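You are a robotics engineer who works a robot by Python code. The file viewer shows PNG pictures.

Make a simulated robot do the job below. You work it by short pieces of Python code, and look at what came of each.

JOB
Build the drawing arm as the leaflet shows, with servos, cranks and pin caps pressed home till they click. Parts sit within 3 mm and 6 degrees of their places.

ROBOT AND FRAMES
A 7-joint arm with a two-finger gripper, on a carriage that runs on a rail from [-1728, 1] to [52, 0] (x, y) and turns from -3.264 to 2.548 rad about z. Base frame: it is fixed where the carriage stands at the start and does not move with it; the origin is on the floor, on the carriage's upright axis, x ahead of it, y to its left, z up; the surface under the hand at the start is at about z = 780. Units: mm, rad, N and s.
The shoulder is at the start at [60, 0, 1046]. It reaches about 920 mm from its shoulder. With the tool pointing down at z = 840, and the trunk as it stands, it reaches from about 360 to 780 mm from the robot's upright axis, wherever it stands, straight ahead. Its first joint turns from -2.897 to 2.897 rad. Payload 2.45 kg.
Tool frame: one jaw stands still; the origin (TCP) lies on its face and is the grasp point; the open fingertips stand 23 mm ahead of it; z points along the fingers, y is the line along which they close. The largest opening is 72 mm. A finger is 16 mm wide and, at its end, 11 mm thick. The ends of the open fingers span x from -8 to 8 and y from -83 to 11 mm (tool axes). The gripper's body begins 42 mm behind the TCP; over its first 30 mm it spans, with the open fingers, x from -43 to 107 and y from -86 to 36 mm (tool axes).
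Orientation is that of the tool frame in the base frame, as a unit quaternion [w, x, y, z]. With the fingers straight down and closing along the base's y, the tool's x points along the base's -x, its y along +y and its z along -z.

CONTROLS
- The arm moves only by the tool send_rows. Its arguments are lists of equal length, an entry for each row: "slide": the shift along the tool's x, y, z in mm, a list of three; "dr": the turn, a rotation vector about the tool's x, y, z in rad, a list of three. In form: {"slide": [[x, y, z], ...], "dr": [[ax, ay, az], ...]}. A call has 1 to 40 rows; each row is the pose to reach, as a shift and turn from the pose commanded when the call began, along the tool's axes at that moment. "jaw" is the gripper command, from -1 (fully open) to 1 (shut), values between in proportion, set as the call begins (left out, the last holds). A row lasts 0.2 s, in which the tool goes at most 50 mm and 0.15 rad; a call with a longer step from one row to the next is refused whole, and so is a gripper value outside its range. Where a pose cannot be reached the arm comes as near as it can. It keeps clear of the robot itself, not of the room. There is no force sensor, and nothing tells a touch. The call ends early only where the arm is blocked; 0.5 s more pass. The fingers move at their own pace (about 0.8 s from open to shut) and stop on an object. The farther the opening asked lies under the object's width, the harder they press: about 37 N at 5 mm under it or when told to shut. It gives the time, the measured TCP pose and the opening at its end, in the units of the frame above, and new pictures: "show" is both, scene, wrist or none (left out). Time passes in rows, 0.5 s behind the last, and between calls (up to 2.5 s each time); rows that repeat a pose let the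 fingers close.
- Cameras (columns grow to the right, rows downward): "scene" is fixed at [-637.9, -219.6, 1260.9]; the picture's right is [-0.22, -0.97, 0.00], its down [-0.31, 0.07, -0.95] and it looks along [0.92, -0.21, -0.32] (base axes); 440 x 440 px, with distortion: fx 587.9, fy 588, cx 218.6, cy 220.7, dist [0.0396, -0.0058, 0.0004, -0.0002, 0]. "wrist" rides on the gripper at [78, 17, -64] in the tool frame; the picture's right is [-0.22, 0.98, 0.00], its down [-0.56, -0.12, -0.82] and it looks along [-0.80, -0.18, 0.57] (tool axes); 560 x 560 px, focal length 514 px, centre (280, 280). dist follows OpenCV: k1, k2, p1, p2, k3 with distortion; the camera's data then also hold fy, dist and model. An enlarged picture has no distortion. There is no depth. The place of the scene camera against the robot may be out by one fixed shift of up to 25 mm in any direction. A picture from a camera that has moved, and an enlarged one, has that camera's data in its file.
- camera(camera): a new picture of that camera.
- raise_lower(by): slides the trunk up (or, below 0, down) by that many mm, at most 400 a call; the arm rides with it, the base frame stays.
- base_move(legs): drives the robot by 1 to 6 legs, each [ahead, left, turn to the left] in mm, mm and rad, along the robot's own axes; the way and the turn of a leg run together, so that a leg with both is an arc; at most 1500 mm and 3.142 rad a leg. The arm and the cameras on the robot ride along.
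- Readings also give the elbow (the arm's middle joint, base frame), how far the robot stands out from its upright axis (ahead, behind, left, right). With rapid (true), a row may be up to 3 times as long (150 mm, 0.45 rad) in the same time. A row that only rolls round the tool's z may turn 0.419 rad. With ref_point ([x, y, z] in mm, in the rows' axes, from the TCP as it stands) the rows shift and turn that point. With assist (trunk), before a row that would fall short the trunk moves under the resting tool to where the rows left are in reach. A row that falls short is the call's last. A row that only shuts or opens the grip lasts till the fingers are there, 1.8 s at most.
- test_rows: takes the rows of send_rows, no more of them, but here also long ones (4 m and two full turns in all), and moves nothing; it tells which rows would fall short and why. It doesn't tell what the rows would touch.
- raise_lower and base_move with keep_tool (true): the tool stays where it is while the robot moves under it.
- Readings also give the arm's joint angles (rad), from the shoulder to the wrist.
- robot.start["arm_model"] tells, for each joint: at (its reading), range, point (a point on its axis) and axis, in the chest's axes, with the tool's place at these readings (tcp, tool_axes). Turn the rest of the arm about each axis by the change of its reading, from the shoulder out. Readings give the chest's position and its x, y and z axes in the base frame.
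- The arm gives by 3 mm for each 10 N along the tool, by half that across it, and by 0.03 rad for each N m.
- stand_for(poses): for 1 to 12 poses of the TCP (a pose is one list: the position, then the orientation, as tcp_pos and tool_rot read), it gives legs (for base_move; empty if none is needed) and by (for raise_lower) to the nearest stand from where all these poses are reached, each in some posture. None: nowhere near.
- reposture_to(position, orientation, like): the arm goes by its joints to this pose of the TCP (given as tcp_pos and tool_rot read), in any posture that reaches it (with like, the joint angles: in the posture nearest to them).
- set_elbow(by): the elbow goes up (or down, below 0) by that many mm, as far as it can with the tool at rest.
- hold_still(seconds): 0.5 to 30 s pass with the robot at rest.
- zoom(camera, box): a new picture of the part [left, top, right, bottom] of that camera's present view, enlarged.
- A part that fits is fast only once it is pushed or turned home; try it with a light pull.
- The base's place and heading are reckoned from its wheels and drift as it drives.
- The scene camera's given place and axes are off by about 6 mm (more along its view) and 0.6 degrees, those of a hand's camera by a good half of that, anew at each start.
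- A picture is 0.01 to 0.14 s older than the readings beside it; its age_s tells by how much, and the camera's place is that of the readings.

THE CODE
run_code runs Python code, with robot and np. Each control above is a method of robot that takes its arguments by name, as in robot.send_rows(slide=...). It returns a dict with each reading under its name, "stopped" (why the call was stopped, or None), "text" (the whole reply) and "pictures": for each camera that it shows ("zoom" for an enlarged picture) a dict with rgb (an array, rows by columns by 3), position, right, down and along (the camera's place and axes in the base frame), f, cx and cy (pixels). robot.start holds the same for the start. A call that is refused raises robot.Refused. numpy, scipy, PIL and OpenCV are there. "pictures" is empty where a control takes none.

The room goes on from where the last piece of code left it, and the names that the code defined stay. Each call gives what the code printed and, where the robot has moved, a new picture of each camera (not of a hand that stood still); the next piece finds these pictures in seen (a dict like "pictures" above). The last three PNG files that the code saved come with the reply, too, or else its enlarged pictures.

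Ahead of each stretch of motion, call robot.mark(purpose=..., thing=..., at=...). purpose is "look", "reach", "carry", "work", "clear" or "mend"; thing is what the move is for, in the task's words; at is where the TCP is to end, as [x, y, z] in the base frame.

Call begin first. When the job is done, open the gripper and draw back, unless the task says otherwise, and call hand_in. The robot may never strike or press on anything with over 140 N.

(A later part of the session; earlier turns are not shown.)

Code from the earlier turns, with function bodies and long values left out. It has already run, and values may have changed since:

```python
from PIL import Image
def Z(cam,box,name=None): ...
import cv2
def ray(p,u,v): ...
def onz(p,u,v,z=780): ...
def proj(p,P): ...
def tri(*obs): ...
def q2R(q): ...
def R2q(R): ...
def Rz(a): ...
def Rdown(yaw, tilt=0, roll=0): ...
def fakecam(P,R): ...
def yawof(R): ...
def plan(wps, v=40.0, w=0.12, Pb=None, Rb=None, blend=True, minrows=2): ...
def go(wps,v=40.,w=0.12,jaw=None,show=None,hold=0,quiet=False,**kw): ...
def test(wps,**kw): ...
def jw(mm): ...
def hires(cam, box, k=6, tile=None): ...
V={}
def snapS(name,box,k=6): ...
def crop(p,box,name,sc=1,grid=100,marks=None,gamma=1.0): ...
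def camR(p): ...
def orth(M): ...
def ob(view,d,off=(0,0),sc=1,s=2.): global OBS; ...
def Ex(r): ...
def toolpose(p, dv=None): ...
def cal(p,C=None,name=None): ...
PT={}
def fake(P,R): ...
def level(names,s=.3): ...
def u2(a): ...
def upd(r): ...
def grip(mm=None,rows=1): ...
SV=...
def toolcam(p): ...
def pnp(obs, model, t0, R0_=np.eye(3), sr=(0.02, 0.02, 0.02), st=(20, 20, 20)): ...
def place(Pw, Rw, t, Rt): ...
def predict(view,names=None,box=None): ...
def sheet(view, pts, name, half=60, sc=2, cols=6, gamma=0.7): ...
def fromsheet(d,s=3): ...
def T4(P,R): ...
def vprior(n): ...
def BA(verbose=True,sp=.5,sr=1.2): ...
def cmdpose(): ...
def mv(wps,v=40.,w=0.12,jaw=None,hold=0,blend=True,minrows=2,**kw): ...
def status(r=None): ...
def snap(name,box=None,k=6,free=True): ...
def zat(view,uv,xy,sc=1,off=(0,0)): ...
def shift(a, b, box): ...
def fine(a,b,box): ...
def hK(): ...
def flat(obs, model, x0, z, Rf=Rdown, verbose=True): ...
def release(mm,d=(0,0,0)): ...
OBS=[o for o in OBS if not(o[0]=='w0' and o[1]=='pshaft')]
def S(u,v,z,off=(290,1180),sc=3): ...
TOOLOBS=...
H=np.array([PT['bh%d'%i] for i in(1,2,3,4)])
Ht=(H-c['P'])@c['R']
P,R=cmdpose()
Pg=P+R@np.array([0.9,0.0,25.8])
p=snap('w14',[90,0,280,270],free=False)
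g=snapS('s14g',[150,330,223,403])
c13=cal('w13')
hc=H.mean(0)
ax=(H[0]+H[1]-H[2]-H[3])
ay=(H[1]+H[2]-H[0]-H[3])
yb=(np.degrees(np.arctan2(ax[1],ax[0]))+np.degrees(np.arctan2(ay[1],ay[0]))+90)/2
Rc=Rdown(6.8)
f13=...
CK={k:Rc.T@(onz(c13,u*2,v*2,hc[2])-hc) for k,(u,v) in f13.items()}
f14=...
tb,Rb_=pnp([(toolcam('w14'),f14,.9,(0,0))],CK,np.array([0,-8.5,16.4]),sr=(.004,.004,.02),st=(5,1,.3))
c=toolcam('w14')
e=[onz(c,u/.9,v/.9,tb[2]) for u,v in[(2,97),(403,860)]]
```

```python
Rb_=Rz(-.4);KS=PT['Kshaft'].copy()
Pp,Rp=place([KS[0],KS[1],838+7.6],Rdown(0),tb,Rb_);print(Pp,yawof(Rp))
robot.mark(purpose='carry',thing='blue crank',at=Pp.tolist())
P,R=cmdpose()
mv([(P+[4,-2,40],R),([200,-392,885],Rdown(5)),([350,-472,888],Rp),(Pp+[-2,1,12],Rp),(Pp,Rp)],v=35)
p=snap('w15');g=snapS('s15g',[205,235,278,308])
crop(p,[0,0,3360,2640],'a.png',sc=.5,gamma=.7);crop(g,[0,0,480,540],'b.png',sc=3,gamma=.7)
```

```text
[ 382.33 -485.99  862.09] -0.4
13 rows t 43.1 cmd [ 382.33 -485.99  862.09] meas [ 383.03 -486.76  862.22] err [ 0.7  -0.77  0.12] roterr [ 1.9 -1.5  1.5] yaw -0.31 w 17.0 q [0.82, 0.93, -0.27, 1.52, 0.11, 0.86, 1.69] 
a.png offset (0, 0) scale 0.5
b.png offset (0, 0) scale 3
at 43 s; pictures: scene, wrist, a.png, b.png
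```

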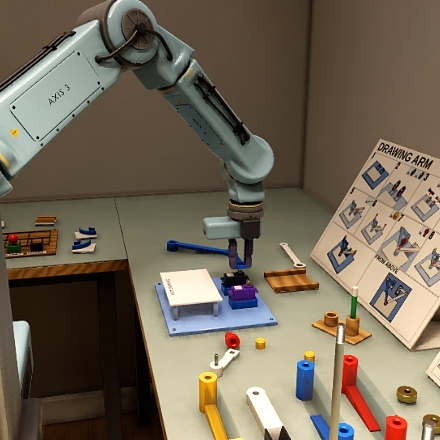

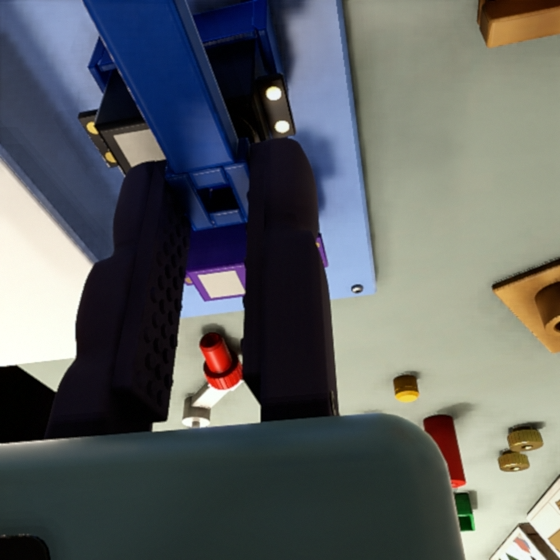

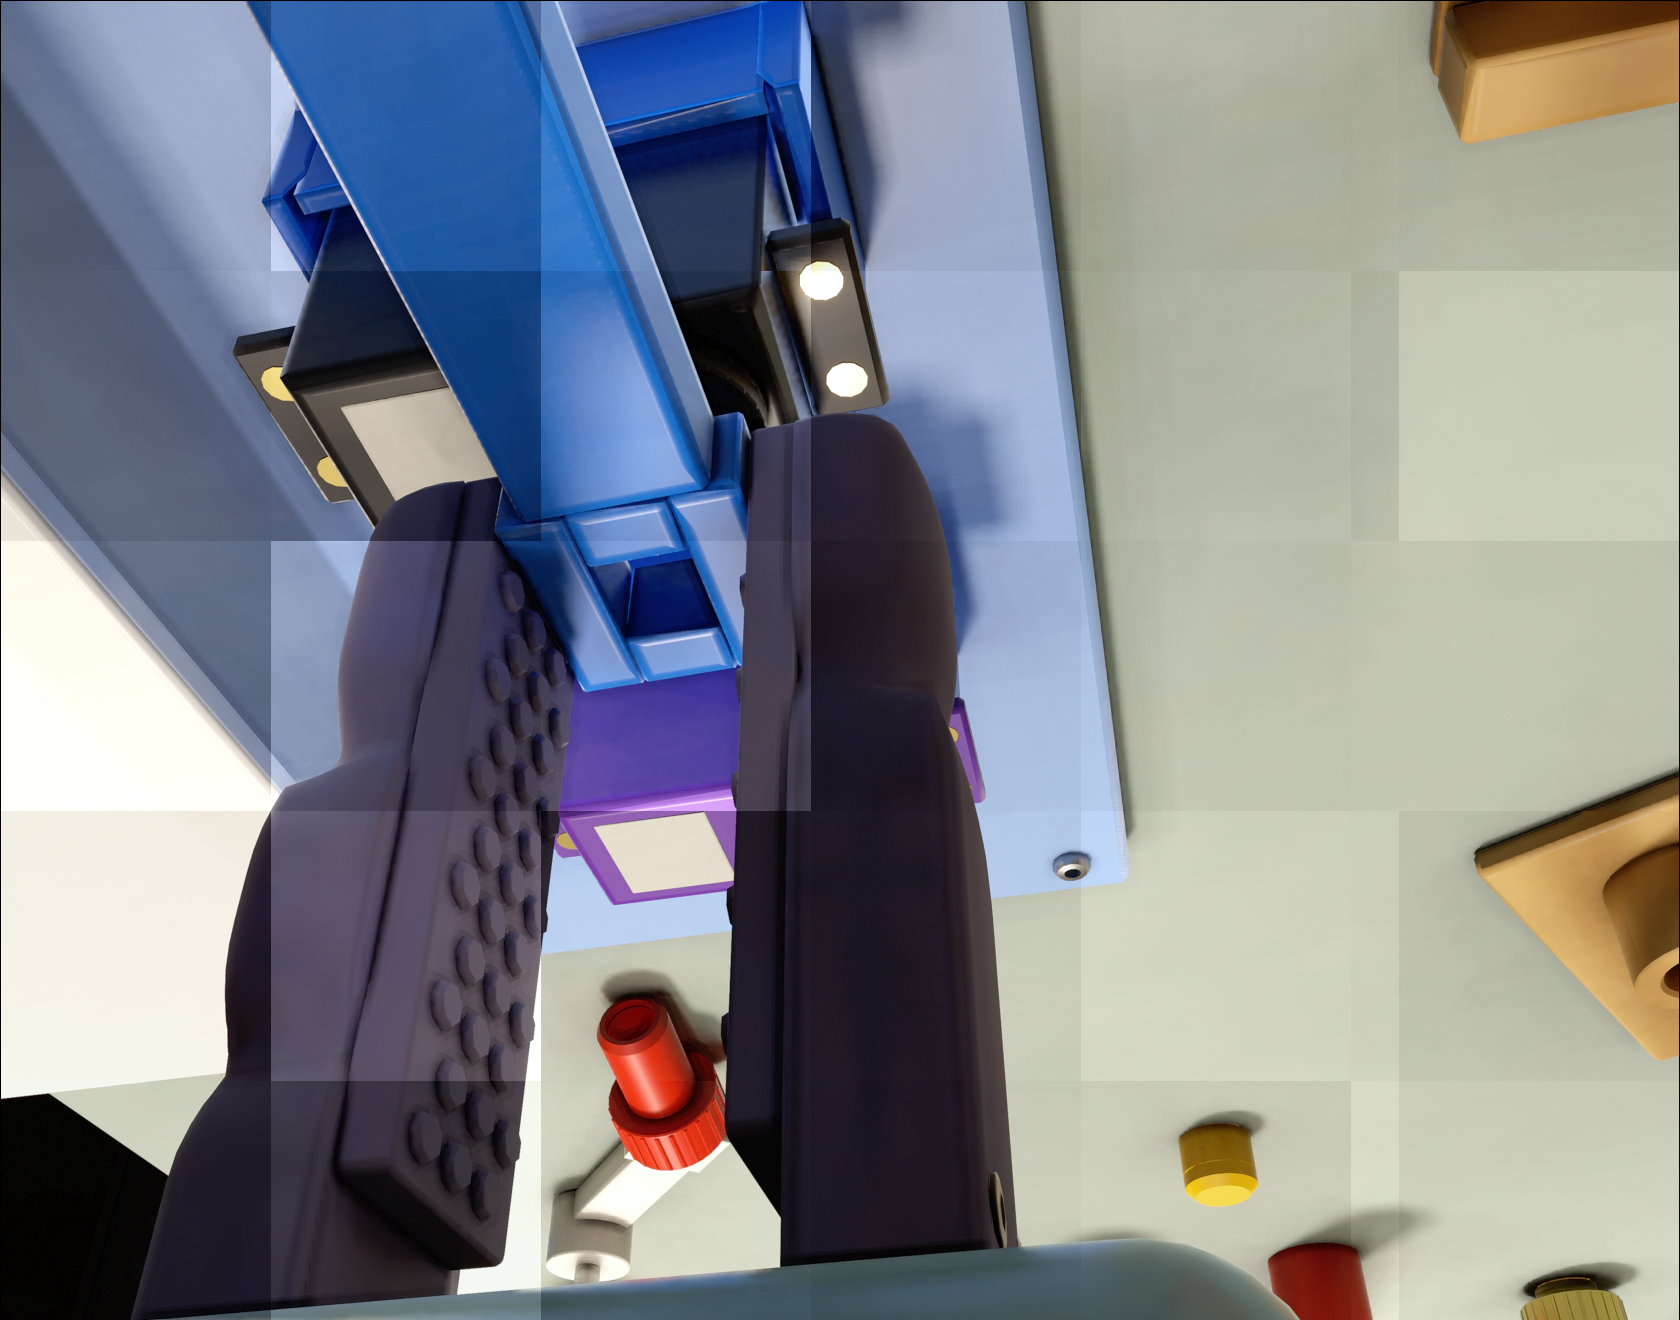

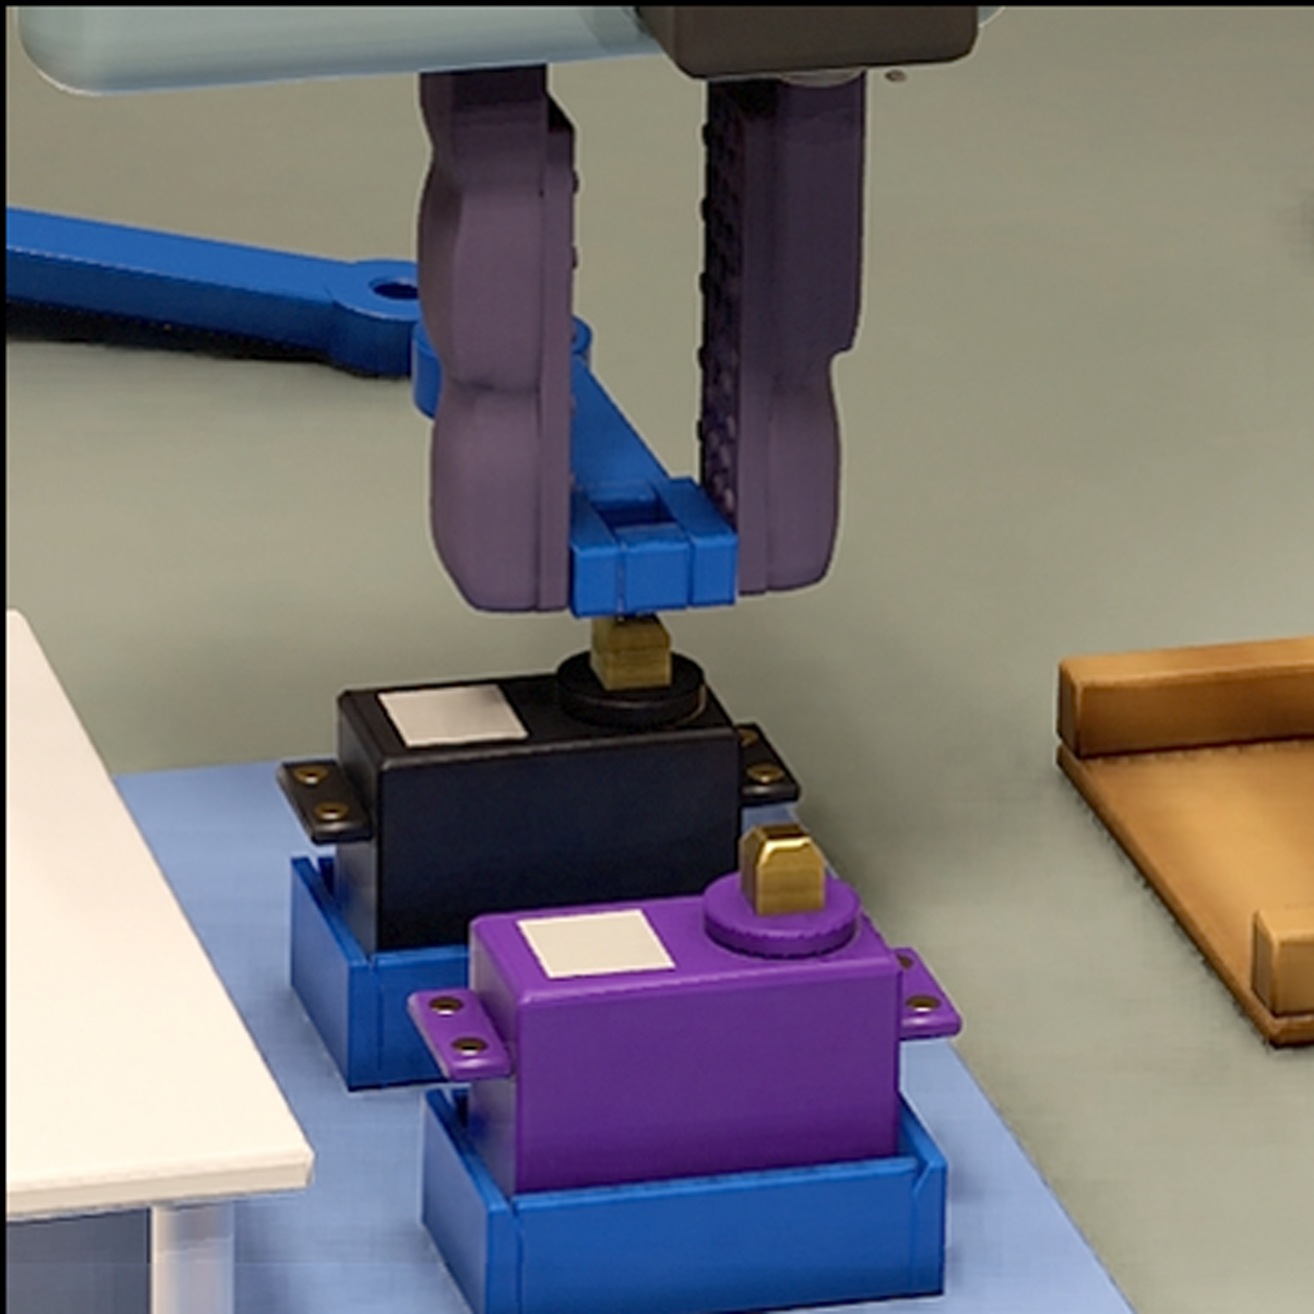

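```python
ob('w15',dict(Kl1=(341,405),Pl1=(594,826),Pl2=(703,812),Pl4=(631,894),scrNR=(1072,872),BtFL=(262,203),Kd4=(846,379),cap2=(1221,1195)),(0,0),.5,3)
ob('s15g',dict(Pl1=(517,919),Pl2=(640,909),Pl3=(675,968),Pl4=(551,978),Kd4=(765,773),Pshaft=(779,831),Kl1=(380,694),Kl2=(499,685),Kl3=(527,738),Kl4=(409,747)),(0,0),3,.8)
OBS=[o for o in OBS if not(o[0]=='s13g' and o[1]=='Pshaft')]
ob('s1',dict(cap2=(1136,735)),(0,600),1,1.5)
for pt,uv in [((-8.85,-8.85,7.2),(577,617)),((-8.85,8.85,7.2),(735,604))]: TOOLOBS.append(('s15g','w15',tuple(tb+Rb_@np.array(pt)),uv[0]/3,uv[1]/3,1.2))
BA()
c=cal('w15');print('hole',c['P']+c['R']@(tb+[0,0,7.6]),yawof(c['R']@Rb_),'shaft',PT['Kshaft'])
for k in('Kl1','Kl2','Kl3','Kl4','Pl1','Pl2','Pl4','Kd4','cap2'):print(k,PT[k])
print(onz(cal('s15g'),779/3,831/3,PT['Kshaft'][2]))
```

```text
cost 48.3 n 265 scene [10.9  16.69  7.87 15.58  1.36 -3.53] wrist [0.26 4.42 0.65 3.02 9.09 3.75] sd [0.22 0.23 0.27 1.05 1.07 1.14]
w0 [ 0.17  0.14  0.17 -0.27  0.04  0.06] vs cmd [0.32 0.3  0.56]
w1 [-0.02 -0.05 -0.27  0.11  0.04  0.09] vs cmd [1.1  0.79 0.06]
w11 [-0.31  0.24  0.66 -0.04  0.43  0.65] vs cmd [0.9  0.72 0.07]
w13 [-0.21 -0.15 -0.22 -0.04 -0.04  0.04] vs cmd [ 0.39  0.11 -0.09]
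w15 [ 0.18 -0.08 -0.43 -0.09 -0.09 -0.53] vs cmd [ 1.15 -0.4  -0.35]
w2 [-0.13  0.21  0.13  0.08  0.07 -0.87] vs cmd [0.31 0.35 0.3 ]
w3 [-0.04  0.08  0.03 -0.18 -0.23 -0.21] vs cmd [ 0.35  0.12 -0.77]
w5 [-0.21 -0.35  0.45  0.19  0.45  0.21] vs cmd [ 0.24 -0.74  0.05]
w6 [ 0.7  -0.43 -0.08 -0.19 -0.05 -0.06] vs cmd [ 0.32 -0.66  4.36]
w7 [ 0.66 -0.4  -0.04 -0.19 -0.   -0.05] vs cmd [ 0.35 -0.63 11.91]
w8 [-0.63  0.65 -0.27  0.07  0.09  0.44] vs cmd [1.16 0.18 0.82]
w9 [-0.04  0.17 -0.04  0.02 -0.25  0.1 ] vs cmd [ 0.3   0.65 -0.41]
hole [ 382.57 -478.14  837.67] 0.10250657712907299 shaft [ 381.66 -477.53  835.1 ]
Kl1 [ 388.9  -451.88  824.14]
Kl2 [ 388.82 -464.86  824.17]
Kl3 [ 374.87 -464.7   824.12]
Kl4 [ 374.95 -451.66  824.15]
Pl1 [ 329.07 -451.95  824.4 ]
Pl2 [ 328.86 -464.69  824.39]
Pl4 [ 314.75 -451.56  824.31]
Kd4 [ 376.61 -491.39  816.72]
cap2 [ 126.93 -521.74  794.1 ]
[ 321.3  -477.12  835.1 ]
at 43 s; pictures: none, as the robot has not moved
```

```python
P,R=cmdpose();XY=np.array([P[0]-.9,P[1]+.6,0])
robot.mark(purpose='work',thing='blue crank',at=[XY[0],XY[1],851.3])
mv([(XY+[0,0,860.5],R),(XY+[0,0,856],R),(XY+[0,0,843.8],R)],v=4,hold=1)
g=snapS('s16a',[205,235,278,308]);p=snap('w16a',[90,0,320,270],free=False)
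crop(g,[0,0,480,540],'b.png',sc=3,gamma=.7);crop(p,[0,0,1380,1620],'a.png',sc=.7,gamma=.7)
```

```text
8 rows t 44.7 cmd [ 381.43 -485.39  843.8 ] meas [ 383.01 -485.96  851.7 ] err [ 1.58 -0.57  7.9 ] roterr [ 2.  -5.8  2.9] yaw -0.24 w 17.0 q [0.82, 0.95, -0.27, 1.52, 0.12, 0.84, 1.68] 
b.png offset (0, 0) scale 3
a.png offset (0, 0) scale 0.7
at 45 s; pictures: scene, wrist, b.png, a.png
```

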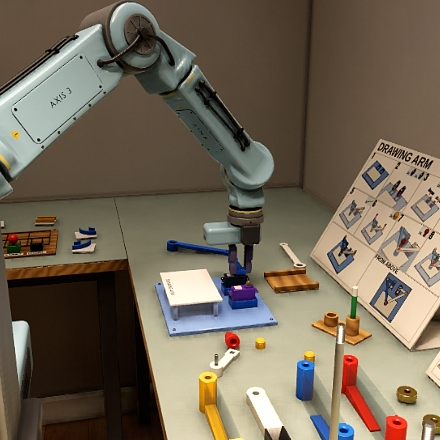

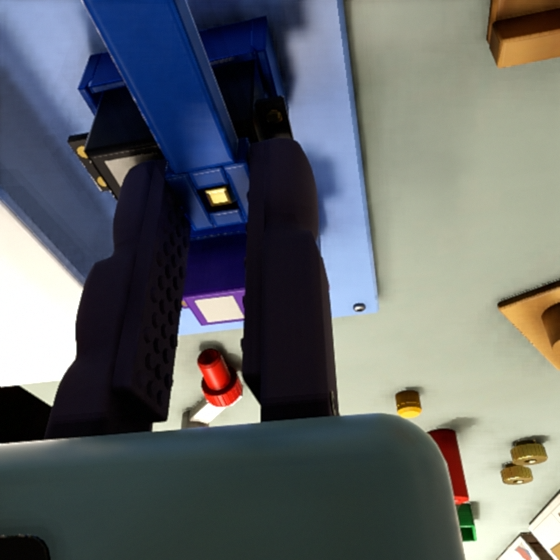

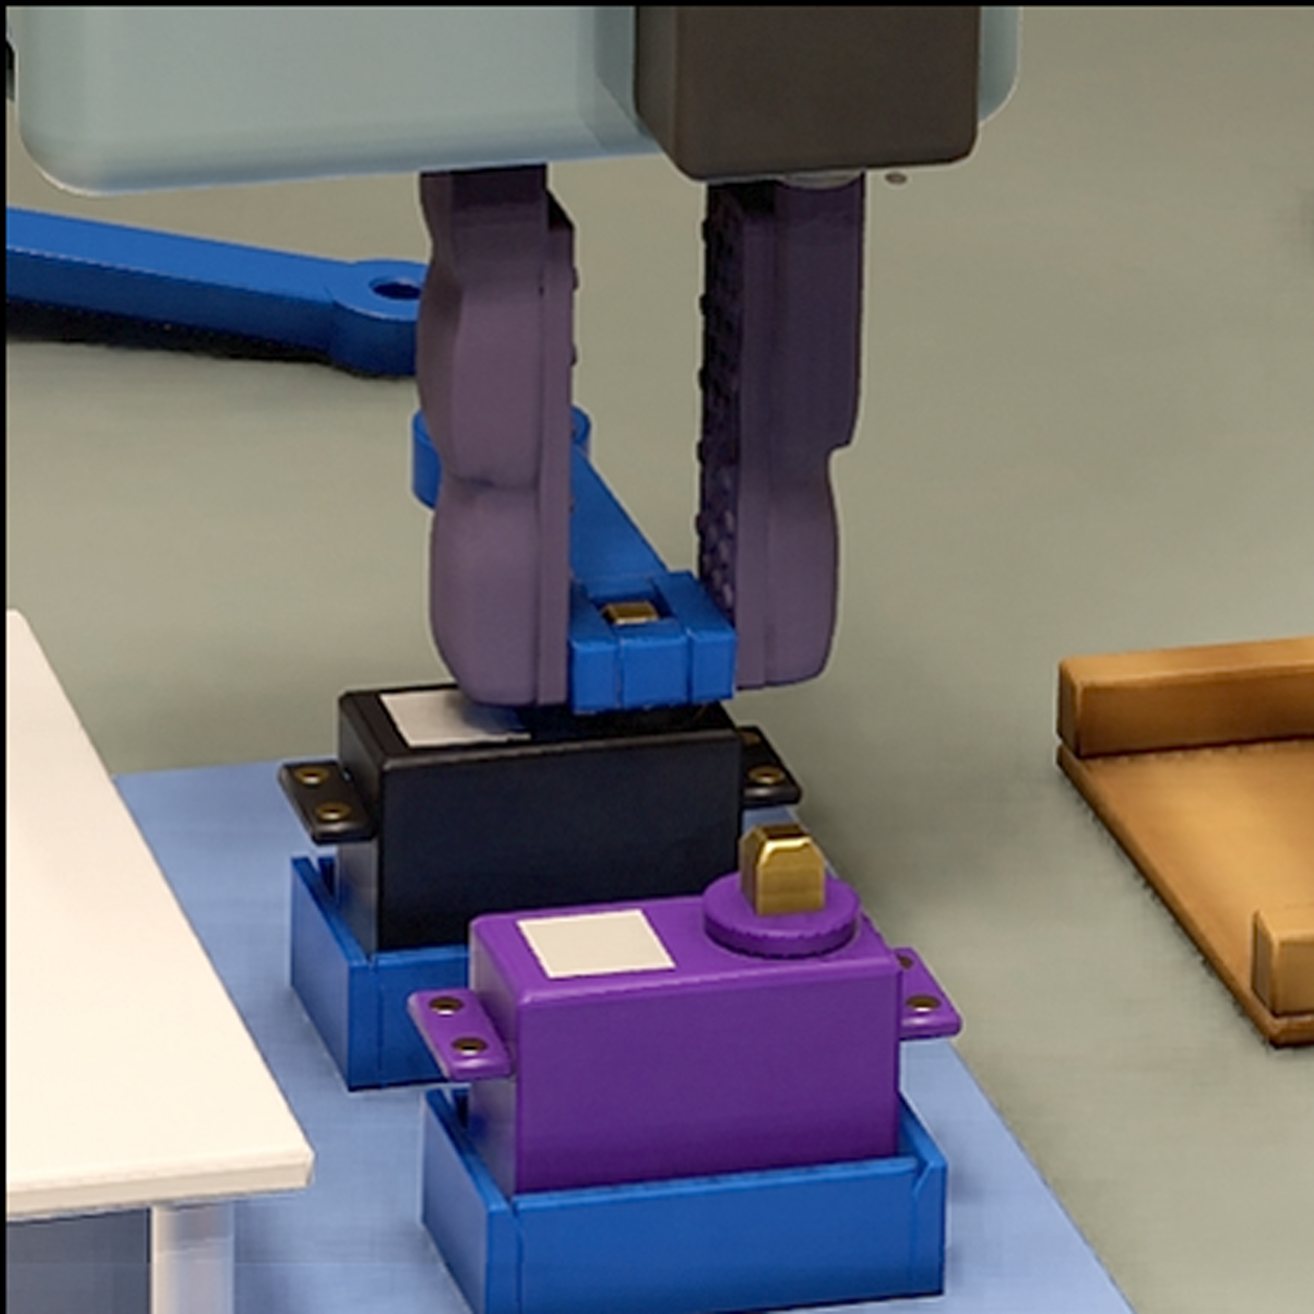

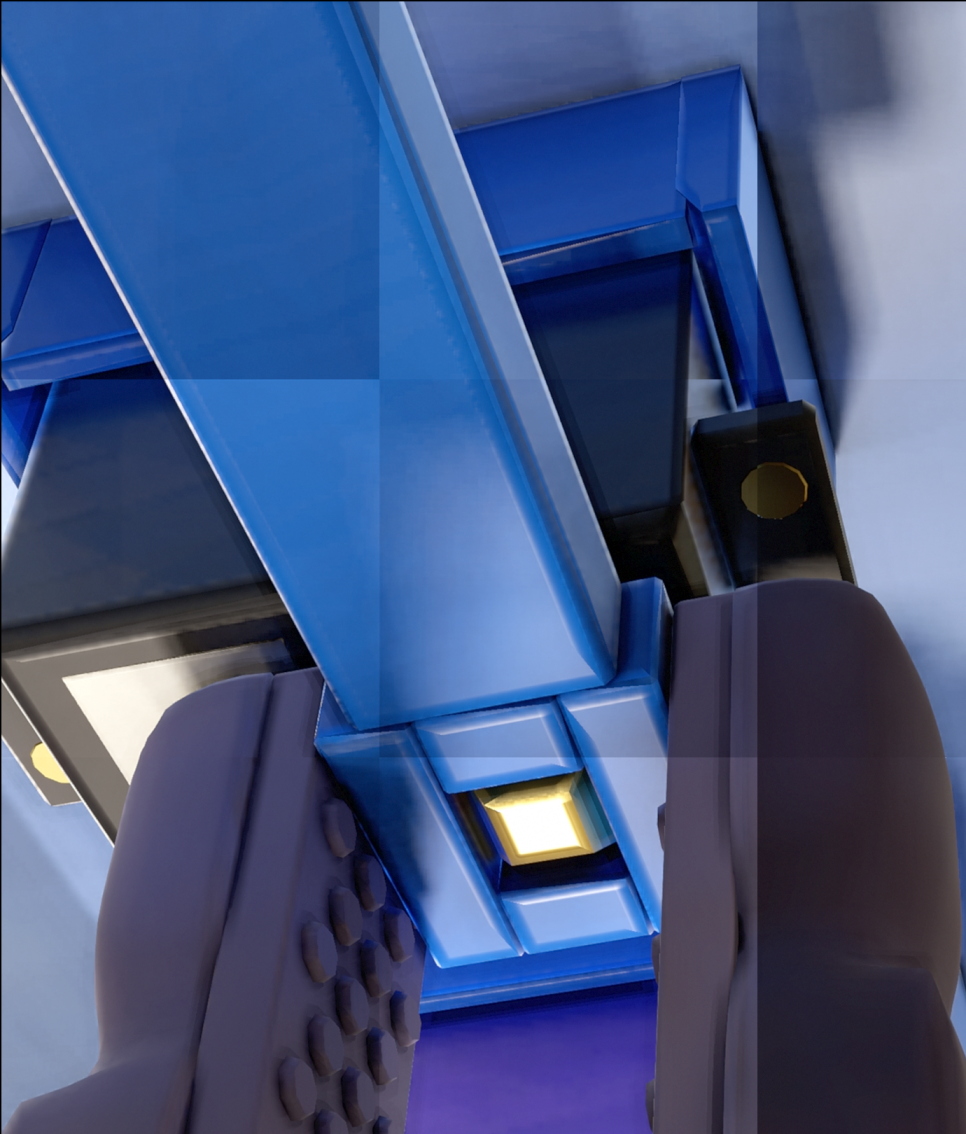

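```python
mv([(XY+[0,0,852.6],R)],v=5,hold=1)
g=snapS('s16b',[205,235,278,308]);p=snap('w16b',[90,0,320,270],free=False)
print(fine('s16a','s16b',[188,185,248,240]),fine('w16a','w16b',[1000,60,1120,180]),fine('w16a','w16b',[680,1120,860,1260]))
crop(g,[0,0,480,540],'b.png',sc=2,gamma=.7)
```

```text
5 rows t 45.9 cmd [ 381.43 -485.39  852.6 ] meas [ 383.1  -486.22  852.32] err [ 1.67 -0.83 -0.28] roterr [ 2.7 -1.5 -0.2] yaw -0.41 w 17.0 q [0.82, 0.95, -0.27, 1.52, 0.12, 0.84, 1.68] 
[ 0.13 -4.46  0.94] [ -1.89 -22.05   0.96] [ 0.36 -0.47  1.  ]
b.png offset (0, 0) scale 2
at 46 s; pictures: scene, wrist, b.png
```

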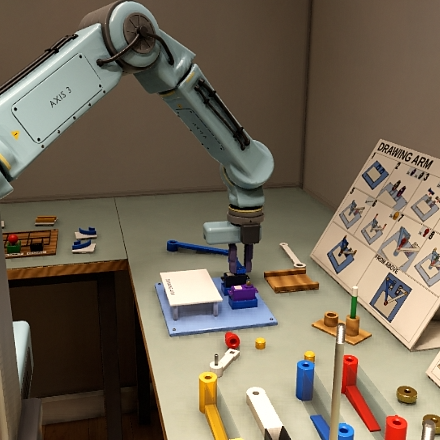

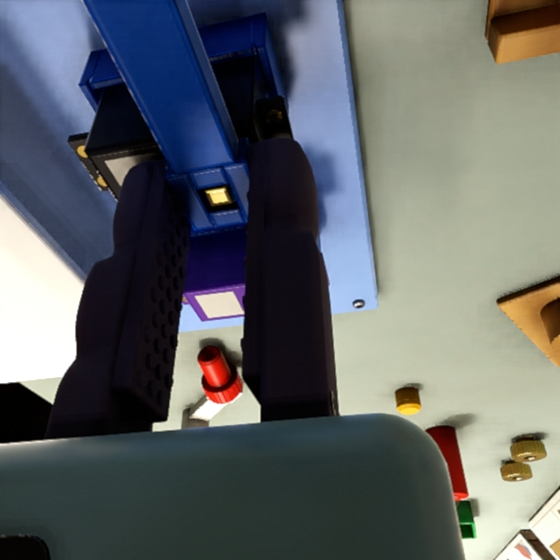

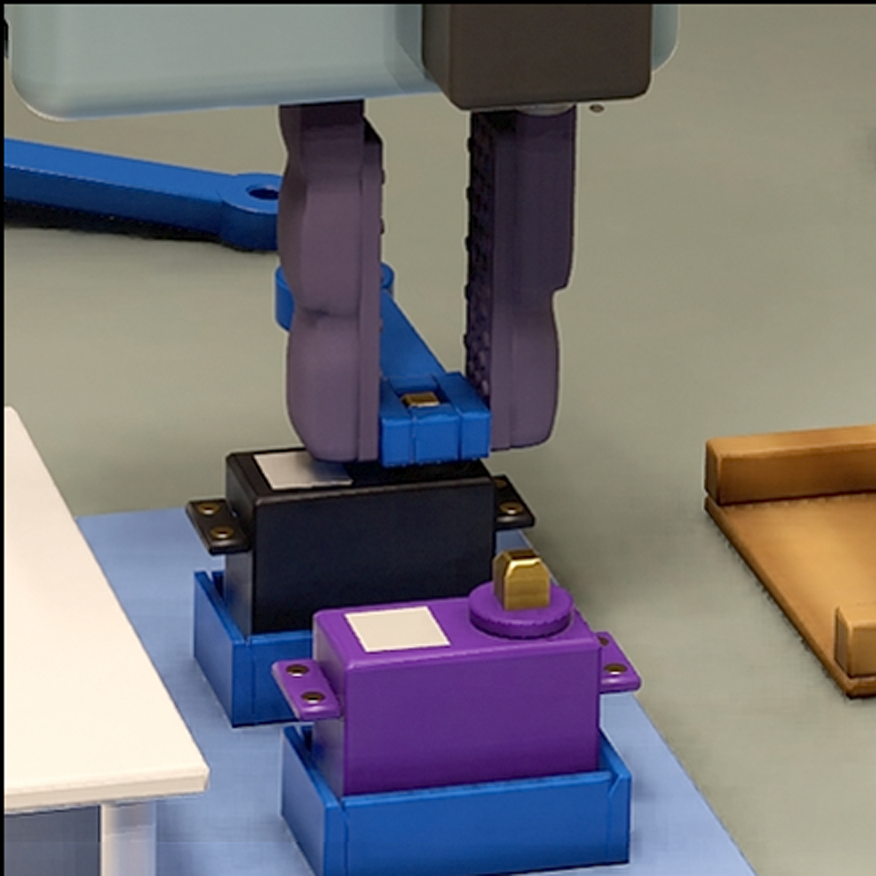

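```python
for nm,bx in dict(near_tab=[88,250,126,284],far_tab=[246,240,272,272],body_edge=[110,225,135,262],purple_tab=[132,326,172,364],socket=[92,300,130,368]).items():
    print(nm,'press',fine('s15g','s16a',bx),'pull',fine('s15g','s16b',bx))
# black servo now against the seat it had after its own press (s7g is offset by 5 px rows)
print(fine('s7g','s15g',[88,220,126,254])-[0,30,0],fine('s7g','s15g',[246,210,272,242])-[0,30,0])
a=np.hstack([cv2.resize(V[n]['rgb'][170:380,70:290],None,fx=3,fy=3,interpolation=cv2.INTER_CUBIC) for n in('s15g','s16a','s16b')]);Image.fromarray((255*(a/255.)**.6).astype(np.uint8)).save('a.png')
```

```text
near_tab press [0.38 0.08 0.98] pull [ 0.58 -3.93  0.98]
far_tab press [0.45 0.66 0.96] pull [ 0.53 -3.59  0.95]
body_edge press [0.44 0.14 0.96] pull [ 0.67 -3.69  0.97]
purple_tab press [-0.01  0.    1.  ] pull [-0.01  0.    1.  ]
socket press [ 0. -0.  1.] pull [ 0.01 -0.    1.  ]
[ 0.14 -0.33  0.97] [ 0.17 -0.24  0.92]
at 46 s; pictures: a.png
```

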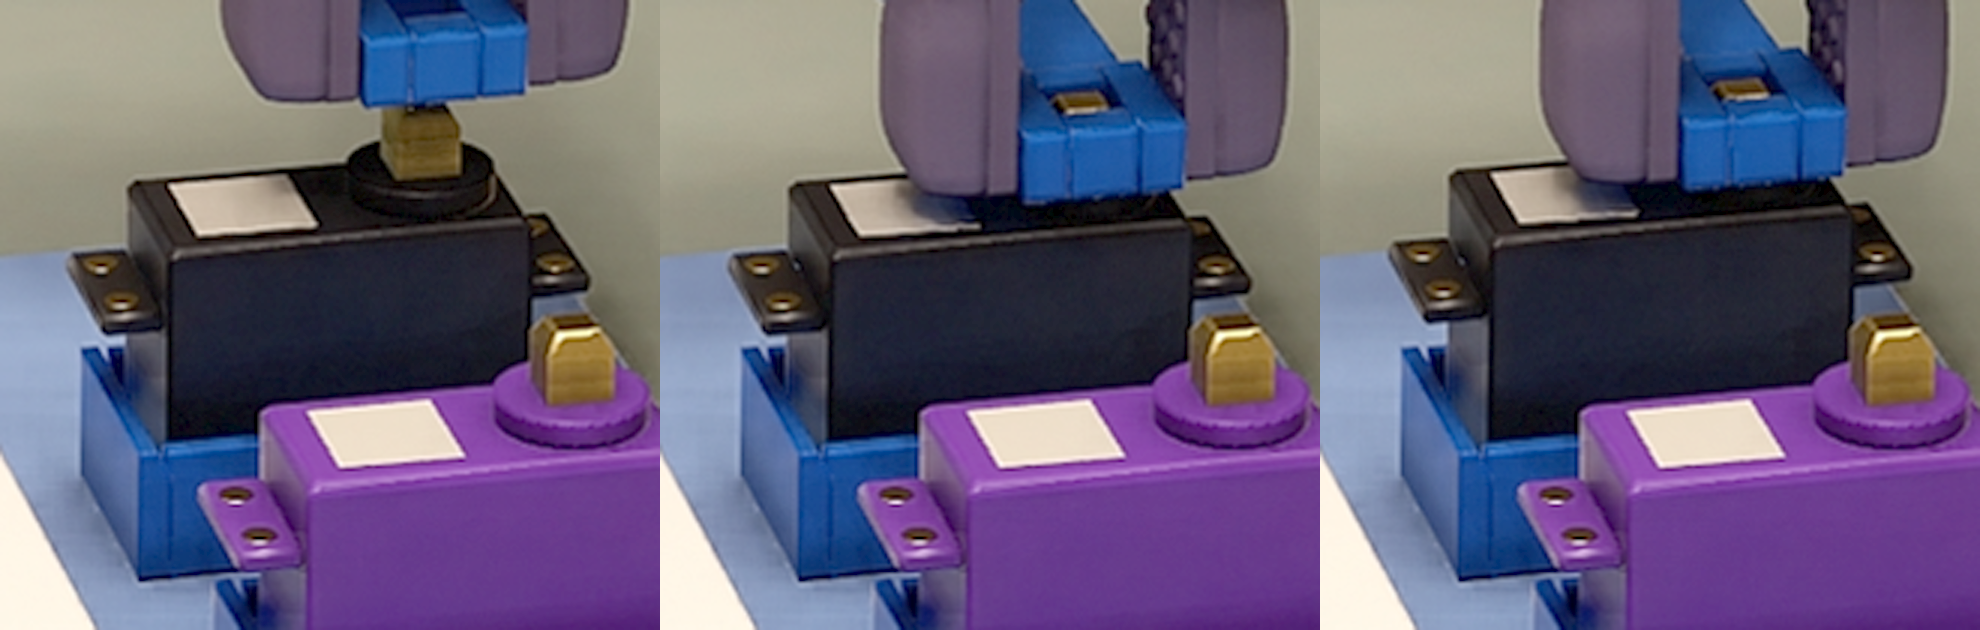

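```python
P,R=cmdpose()
R2=Ex(np.array([0,-4.,0.5])*1e-3)@R
robot.mark(purpose='mend',thing='black servo',at=[XY[0],XY[1],851.2])
mv([(XY+[0,0,867.5],R2)],v=6)
g=snapS('s17',[205,235,278,308]);p=snap('w17',[60,0,320,270])
V['w16c']=dict(rgb=V['w17']['rgb'][:,180:])
print('shaft in hole',fine('w16a','w16c',[680,1120,860,1260]),'tab',fine('w16a','w16c',[1040,640,1180,760]),'label',fine('w16a','w16c',[70,940,170,1040]))
print(fine('s15g','s17',[88,250,126,284]),fine('s15g','s17',[246,240,272,272]))
crop(g,[0,0,480,540],'b.png',sc=3,gamma=.7);crop(p,[0,0,1560,1620],'a.png',sc=.7,gamma=.7)
```

```text
4 rows t 47.0 cmd [ 381.43 -485.39  867.5 ] meas [ 383.4  -486.51  867.43] err [ 1.97 -1.12 -0.07] roterr [1.7 1.5 2.2] yaw -0.24 w 17.0 q [0.81, 0.92, -0.28, 1.53, 0.11, 0.87, 1.68] 
shaft in hole [ 0.26 -0.5   0.98] tab [1.03 0.05 0.71] label [ 0.43 -1.98  1.  ]
[ -0.28 -44.91   0.94] [  0.1  -44.54   0.94]
b.png offset (0, 0) scale 3
a.png offset (0, 0) scale 0.7
at 47 s; pictures: scene, wrist, b.png, a.png
```

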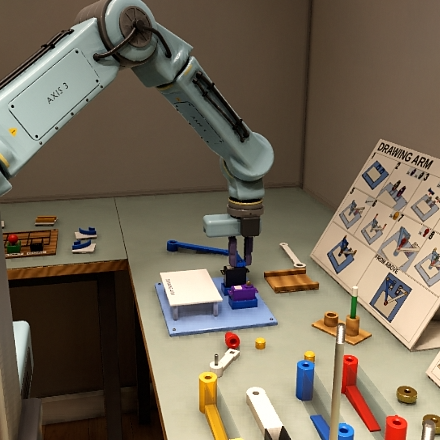

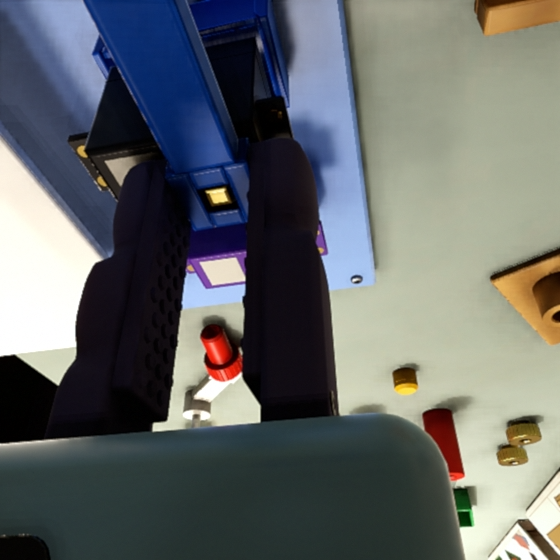

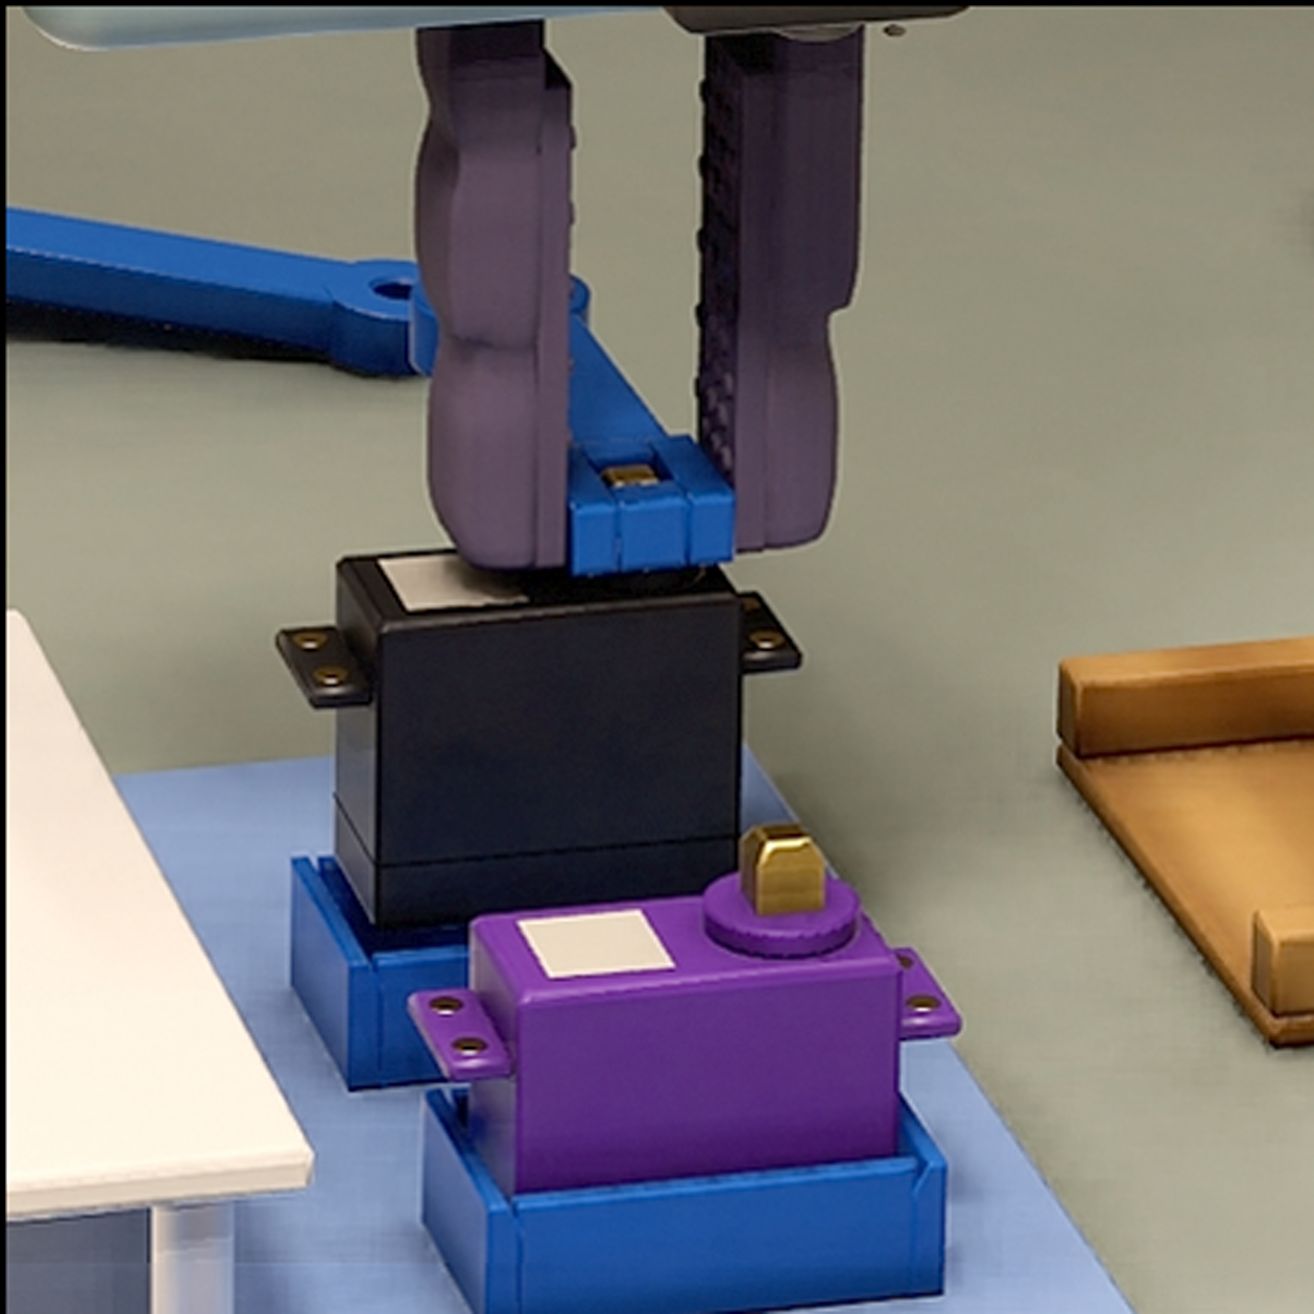

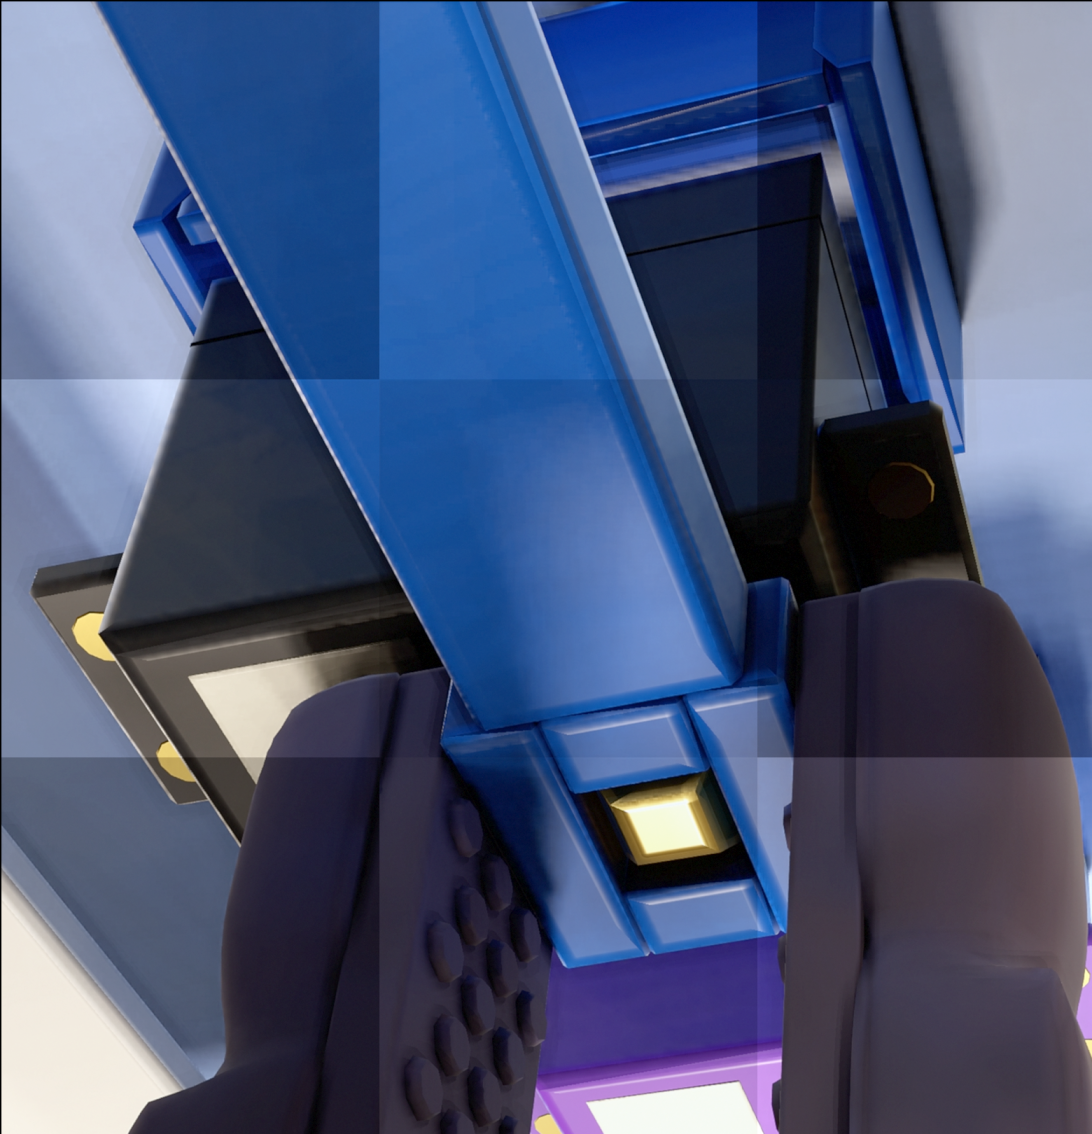

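```python
ob('w17',dict(Pl1=(587,1102),Pl2=(739,1081),BtFL=(133,226),BtNR=(963,453)),(0,0),.7,3)
for pt,uv in [((-8.85,-8.85,7.2),(575,577)),((-8.85,8.85,7.2),(733,561))]: TOOLOBS.append(('s17','w17',tuple(tb+Rb_@np.array(pt)),uv[0]/3,uv[1]/3,1.))
BA(False)
c=cal('w17');print(c['P'],'hole',c['P']+c['R']@(tb+[0,0,7.6]),yawof(c['R']@Rb_),c['R'][:,2]*1e3,'shaft',PT['Kshaft'])
ct=toolcam('w17');print('shaft top in hand',onz(ct,663/.7,826/.7,tb[2]-.3))
# servo features in the hand
SV2=dict(SV);SV2.update(kd3=(-23.9,5,-27.2),kb4=(-20,10,0))
ts,Rs_=pnp([(ct,dict(kl1=(189,677),kd3=(901,490),kb4=(821,154),kb1=(213,281),kshaft=(663,826)),.7,(0,0))],SV2,np.array([-.5,-18.3,62]),R0_=Rz(-90),sr=(.01,.01,.02))
print('servo bottom',c['P']+c['R']@ts,yawof(c['R']@Rs_),(c['R']@Rs_)[:,2]*1e3)
print('seat',np.mean([PT['Kl%d'%i] for i in(1,2,3,4)],0)+[0,-9.75,-35.05])
```

```text
cost 50.5 n 277 scene [10.84 16.72  7.88 15.69  1.35 -3.67] wrist [0.29 4.42 0.62 2.87 9.09 3.71] sd [0.22 0.22 0.27 1.04 1.06 1.13]
[ 382.37 -486.13  866.79] hole [ 381.97 -477.68  842.72] 0.11330229821361326 [    2.28     1.91 -1000.  ] shaft [ 381.71 -477.53  835.21]
shaft top in hand [ 0.45 -8.32 16.19]
t [ -1.55 -18.89  63.3 ] rot deg [0.42 0.12 0.37] res [-2. -1. -1. -1. -2.  0.  3. -1.  2.  3.]
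servo bottom [ 381.06 -467.11  803.53] 89.34502769338559 [  -5.02    4.1  -999.98]
seat [ 381.94 -468.02  789.18]
at 47 s; pictures: none, as the robot has not moved
```

```python
P,R=cmdpose();R2=Ex(np.array([-2.,1.,0])*1e-3)@R;XY=np.array([P[0]-.2,P[1]+.1,0])
robot.mark(purpose='work',thing='black servo',at=[XY[0],XY[1],851.2])
mv([(XY+[0,0,846.6],R2)],v=5,hold=1)
g=snapS('s18a',[205,235,278,308]);p=snap('w18a',[90,0,320,270],free=False)
def cmpK(n):
    print(n,'near',fine('s15g',n,[88,250,126,284]),'far',fine('s15g',n,[246,240,272,272]),'edge',fine('s15g',n,[110,225,135,262]))
cmpK('s18a');print(fine('w16a','w18a',[1000,60,1120,180]),fine('w16a','w18a',[680,1120,860,1260]))
crop(g,[0,0,480,540],'b.png',sc=2,gamma=.7)
```

```text
7 rows t 48.5 cmd [ 381.23 -485.29  846.6 ] meas [ 383.01 -486.15  851.31] err [ 1.78 -0.86  4.71] roterr [ 2.8 -1.   1.1] yaw -0.31 w 17.0 q [0.82, 0.95, -0.28, 1.53, 0.13, 0.83, 1.68] 
s18a near [-0.06  0.68  0.97] far [-0.07  0.95  0.99] edge [-0.04  0.8   0.98]
[ 3.24 -9.36  0.93] [ 0.72 -0.14  1.  ]
b.png offset (0, 0) scale 2
at 49 s; pictures: scene, wrist, b.png
```

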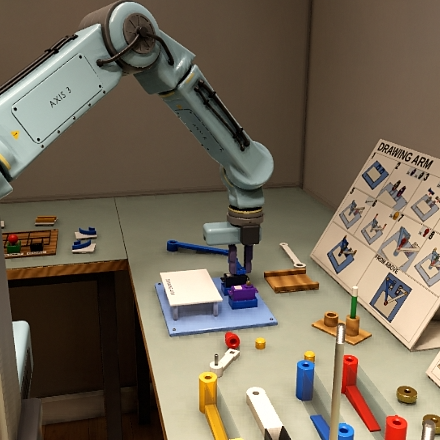

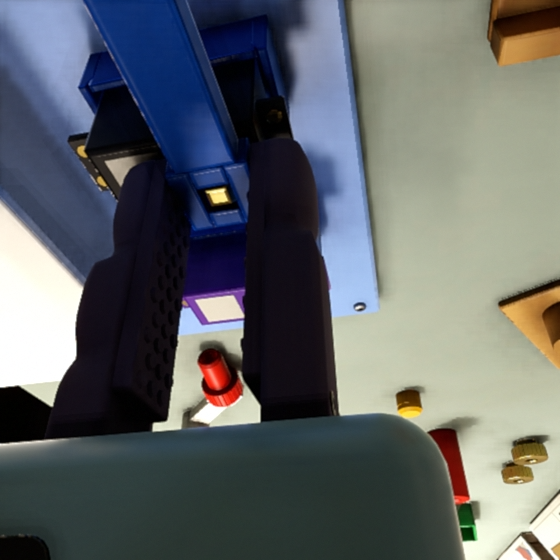

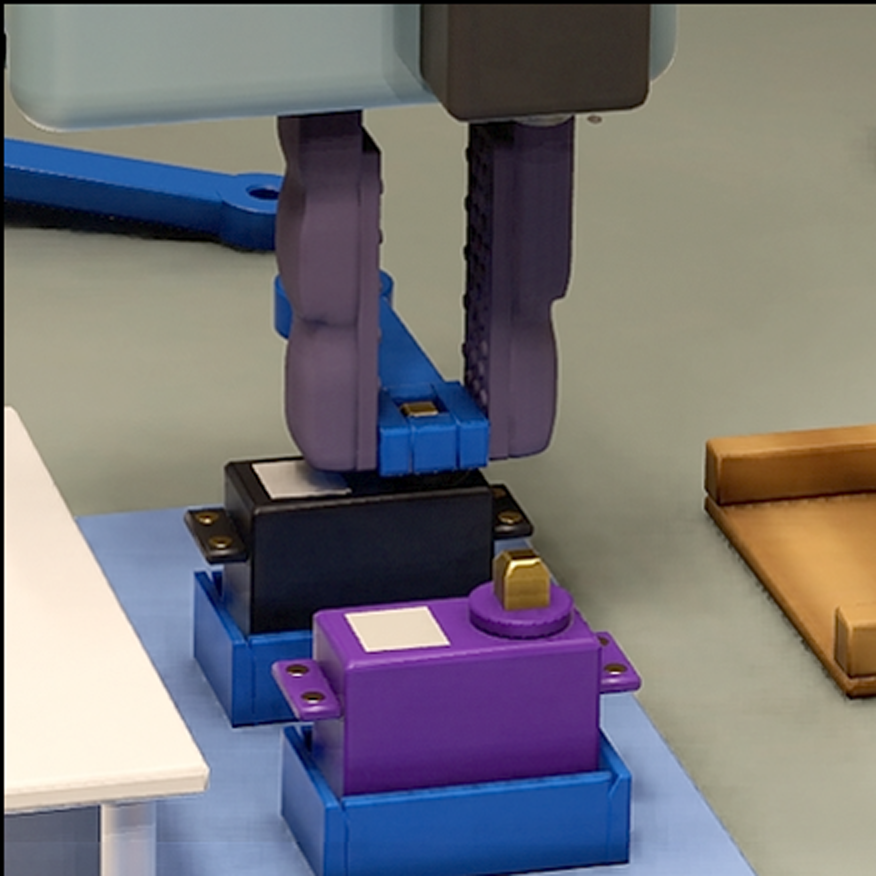

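```python
P,R=cmdpose()
mv([(XY+[0,0,852.1],R)],v=3,hold=1)
g=snapS('s18b',[205,235,278,308]);p=snap('w18b',[90,0,320,270],free=False)
cmpK('s18b');print(fine('w18a','w18b',[1000,60,1120,180]),fine('w18a','w18b',[680,1120,860,1260]))
crop(g,[0,0,480,540],'b.png',sc=2,gamma=.7)
```

```text
5 rows t 49.6 cmd [ 381.23 -485.29  852.1 ] meas [ 383.06 -486.27  851.43] err [ 1.83 -0.98 -0.67] roterr [4.  0.6 1.4] yaw -0.29 w 17.0 q [0.82, 0.95, -0.28, 1.53, 0.13, 0.83, 1.68] 
s18b near [-0.02  0.09  0.99] far [0.1  0.54 0.95] edge [0.02 0.21 0.98]
[-0.16 -1.45  0.99] [-0.2  -0.17  1.  ]
b.png offset (0, 0) scale 2
at 50 s; pictures: scene, wrist, b.png
```

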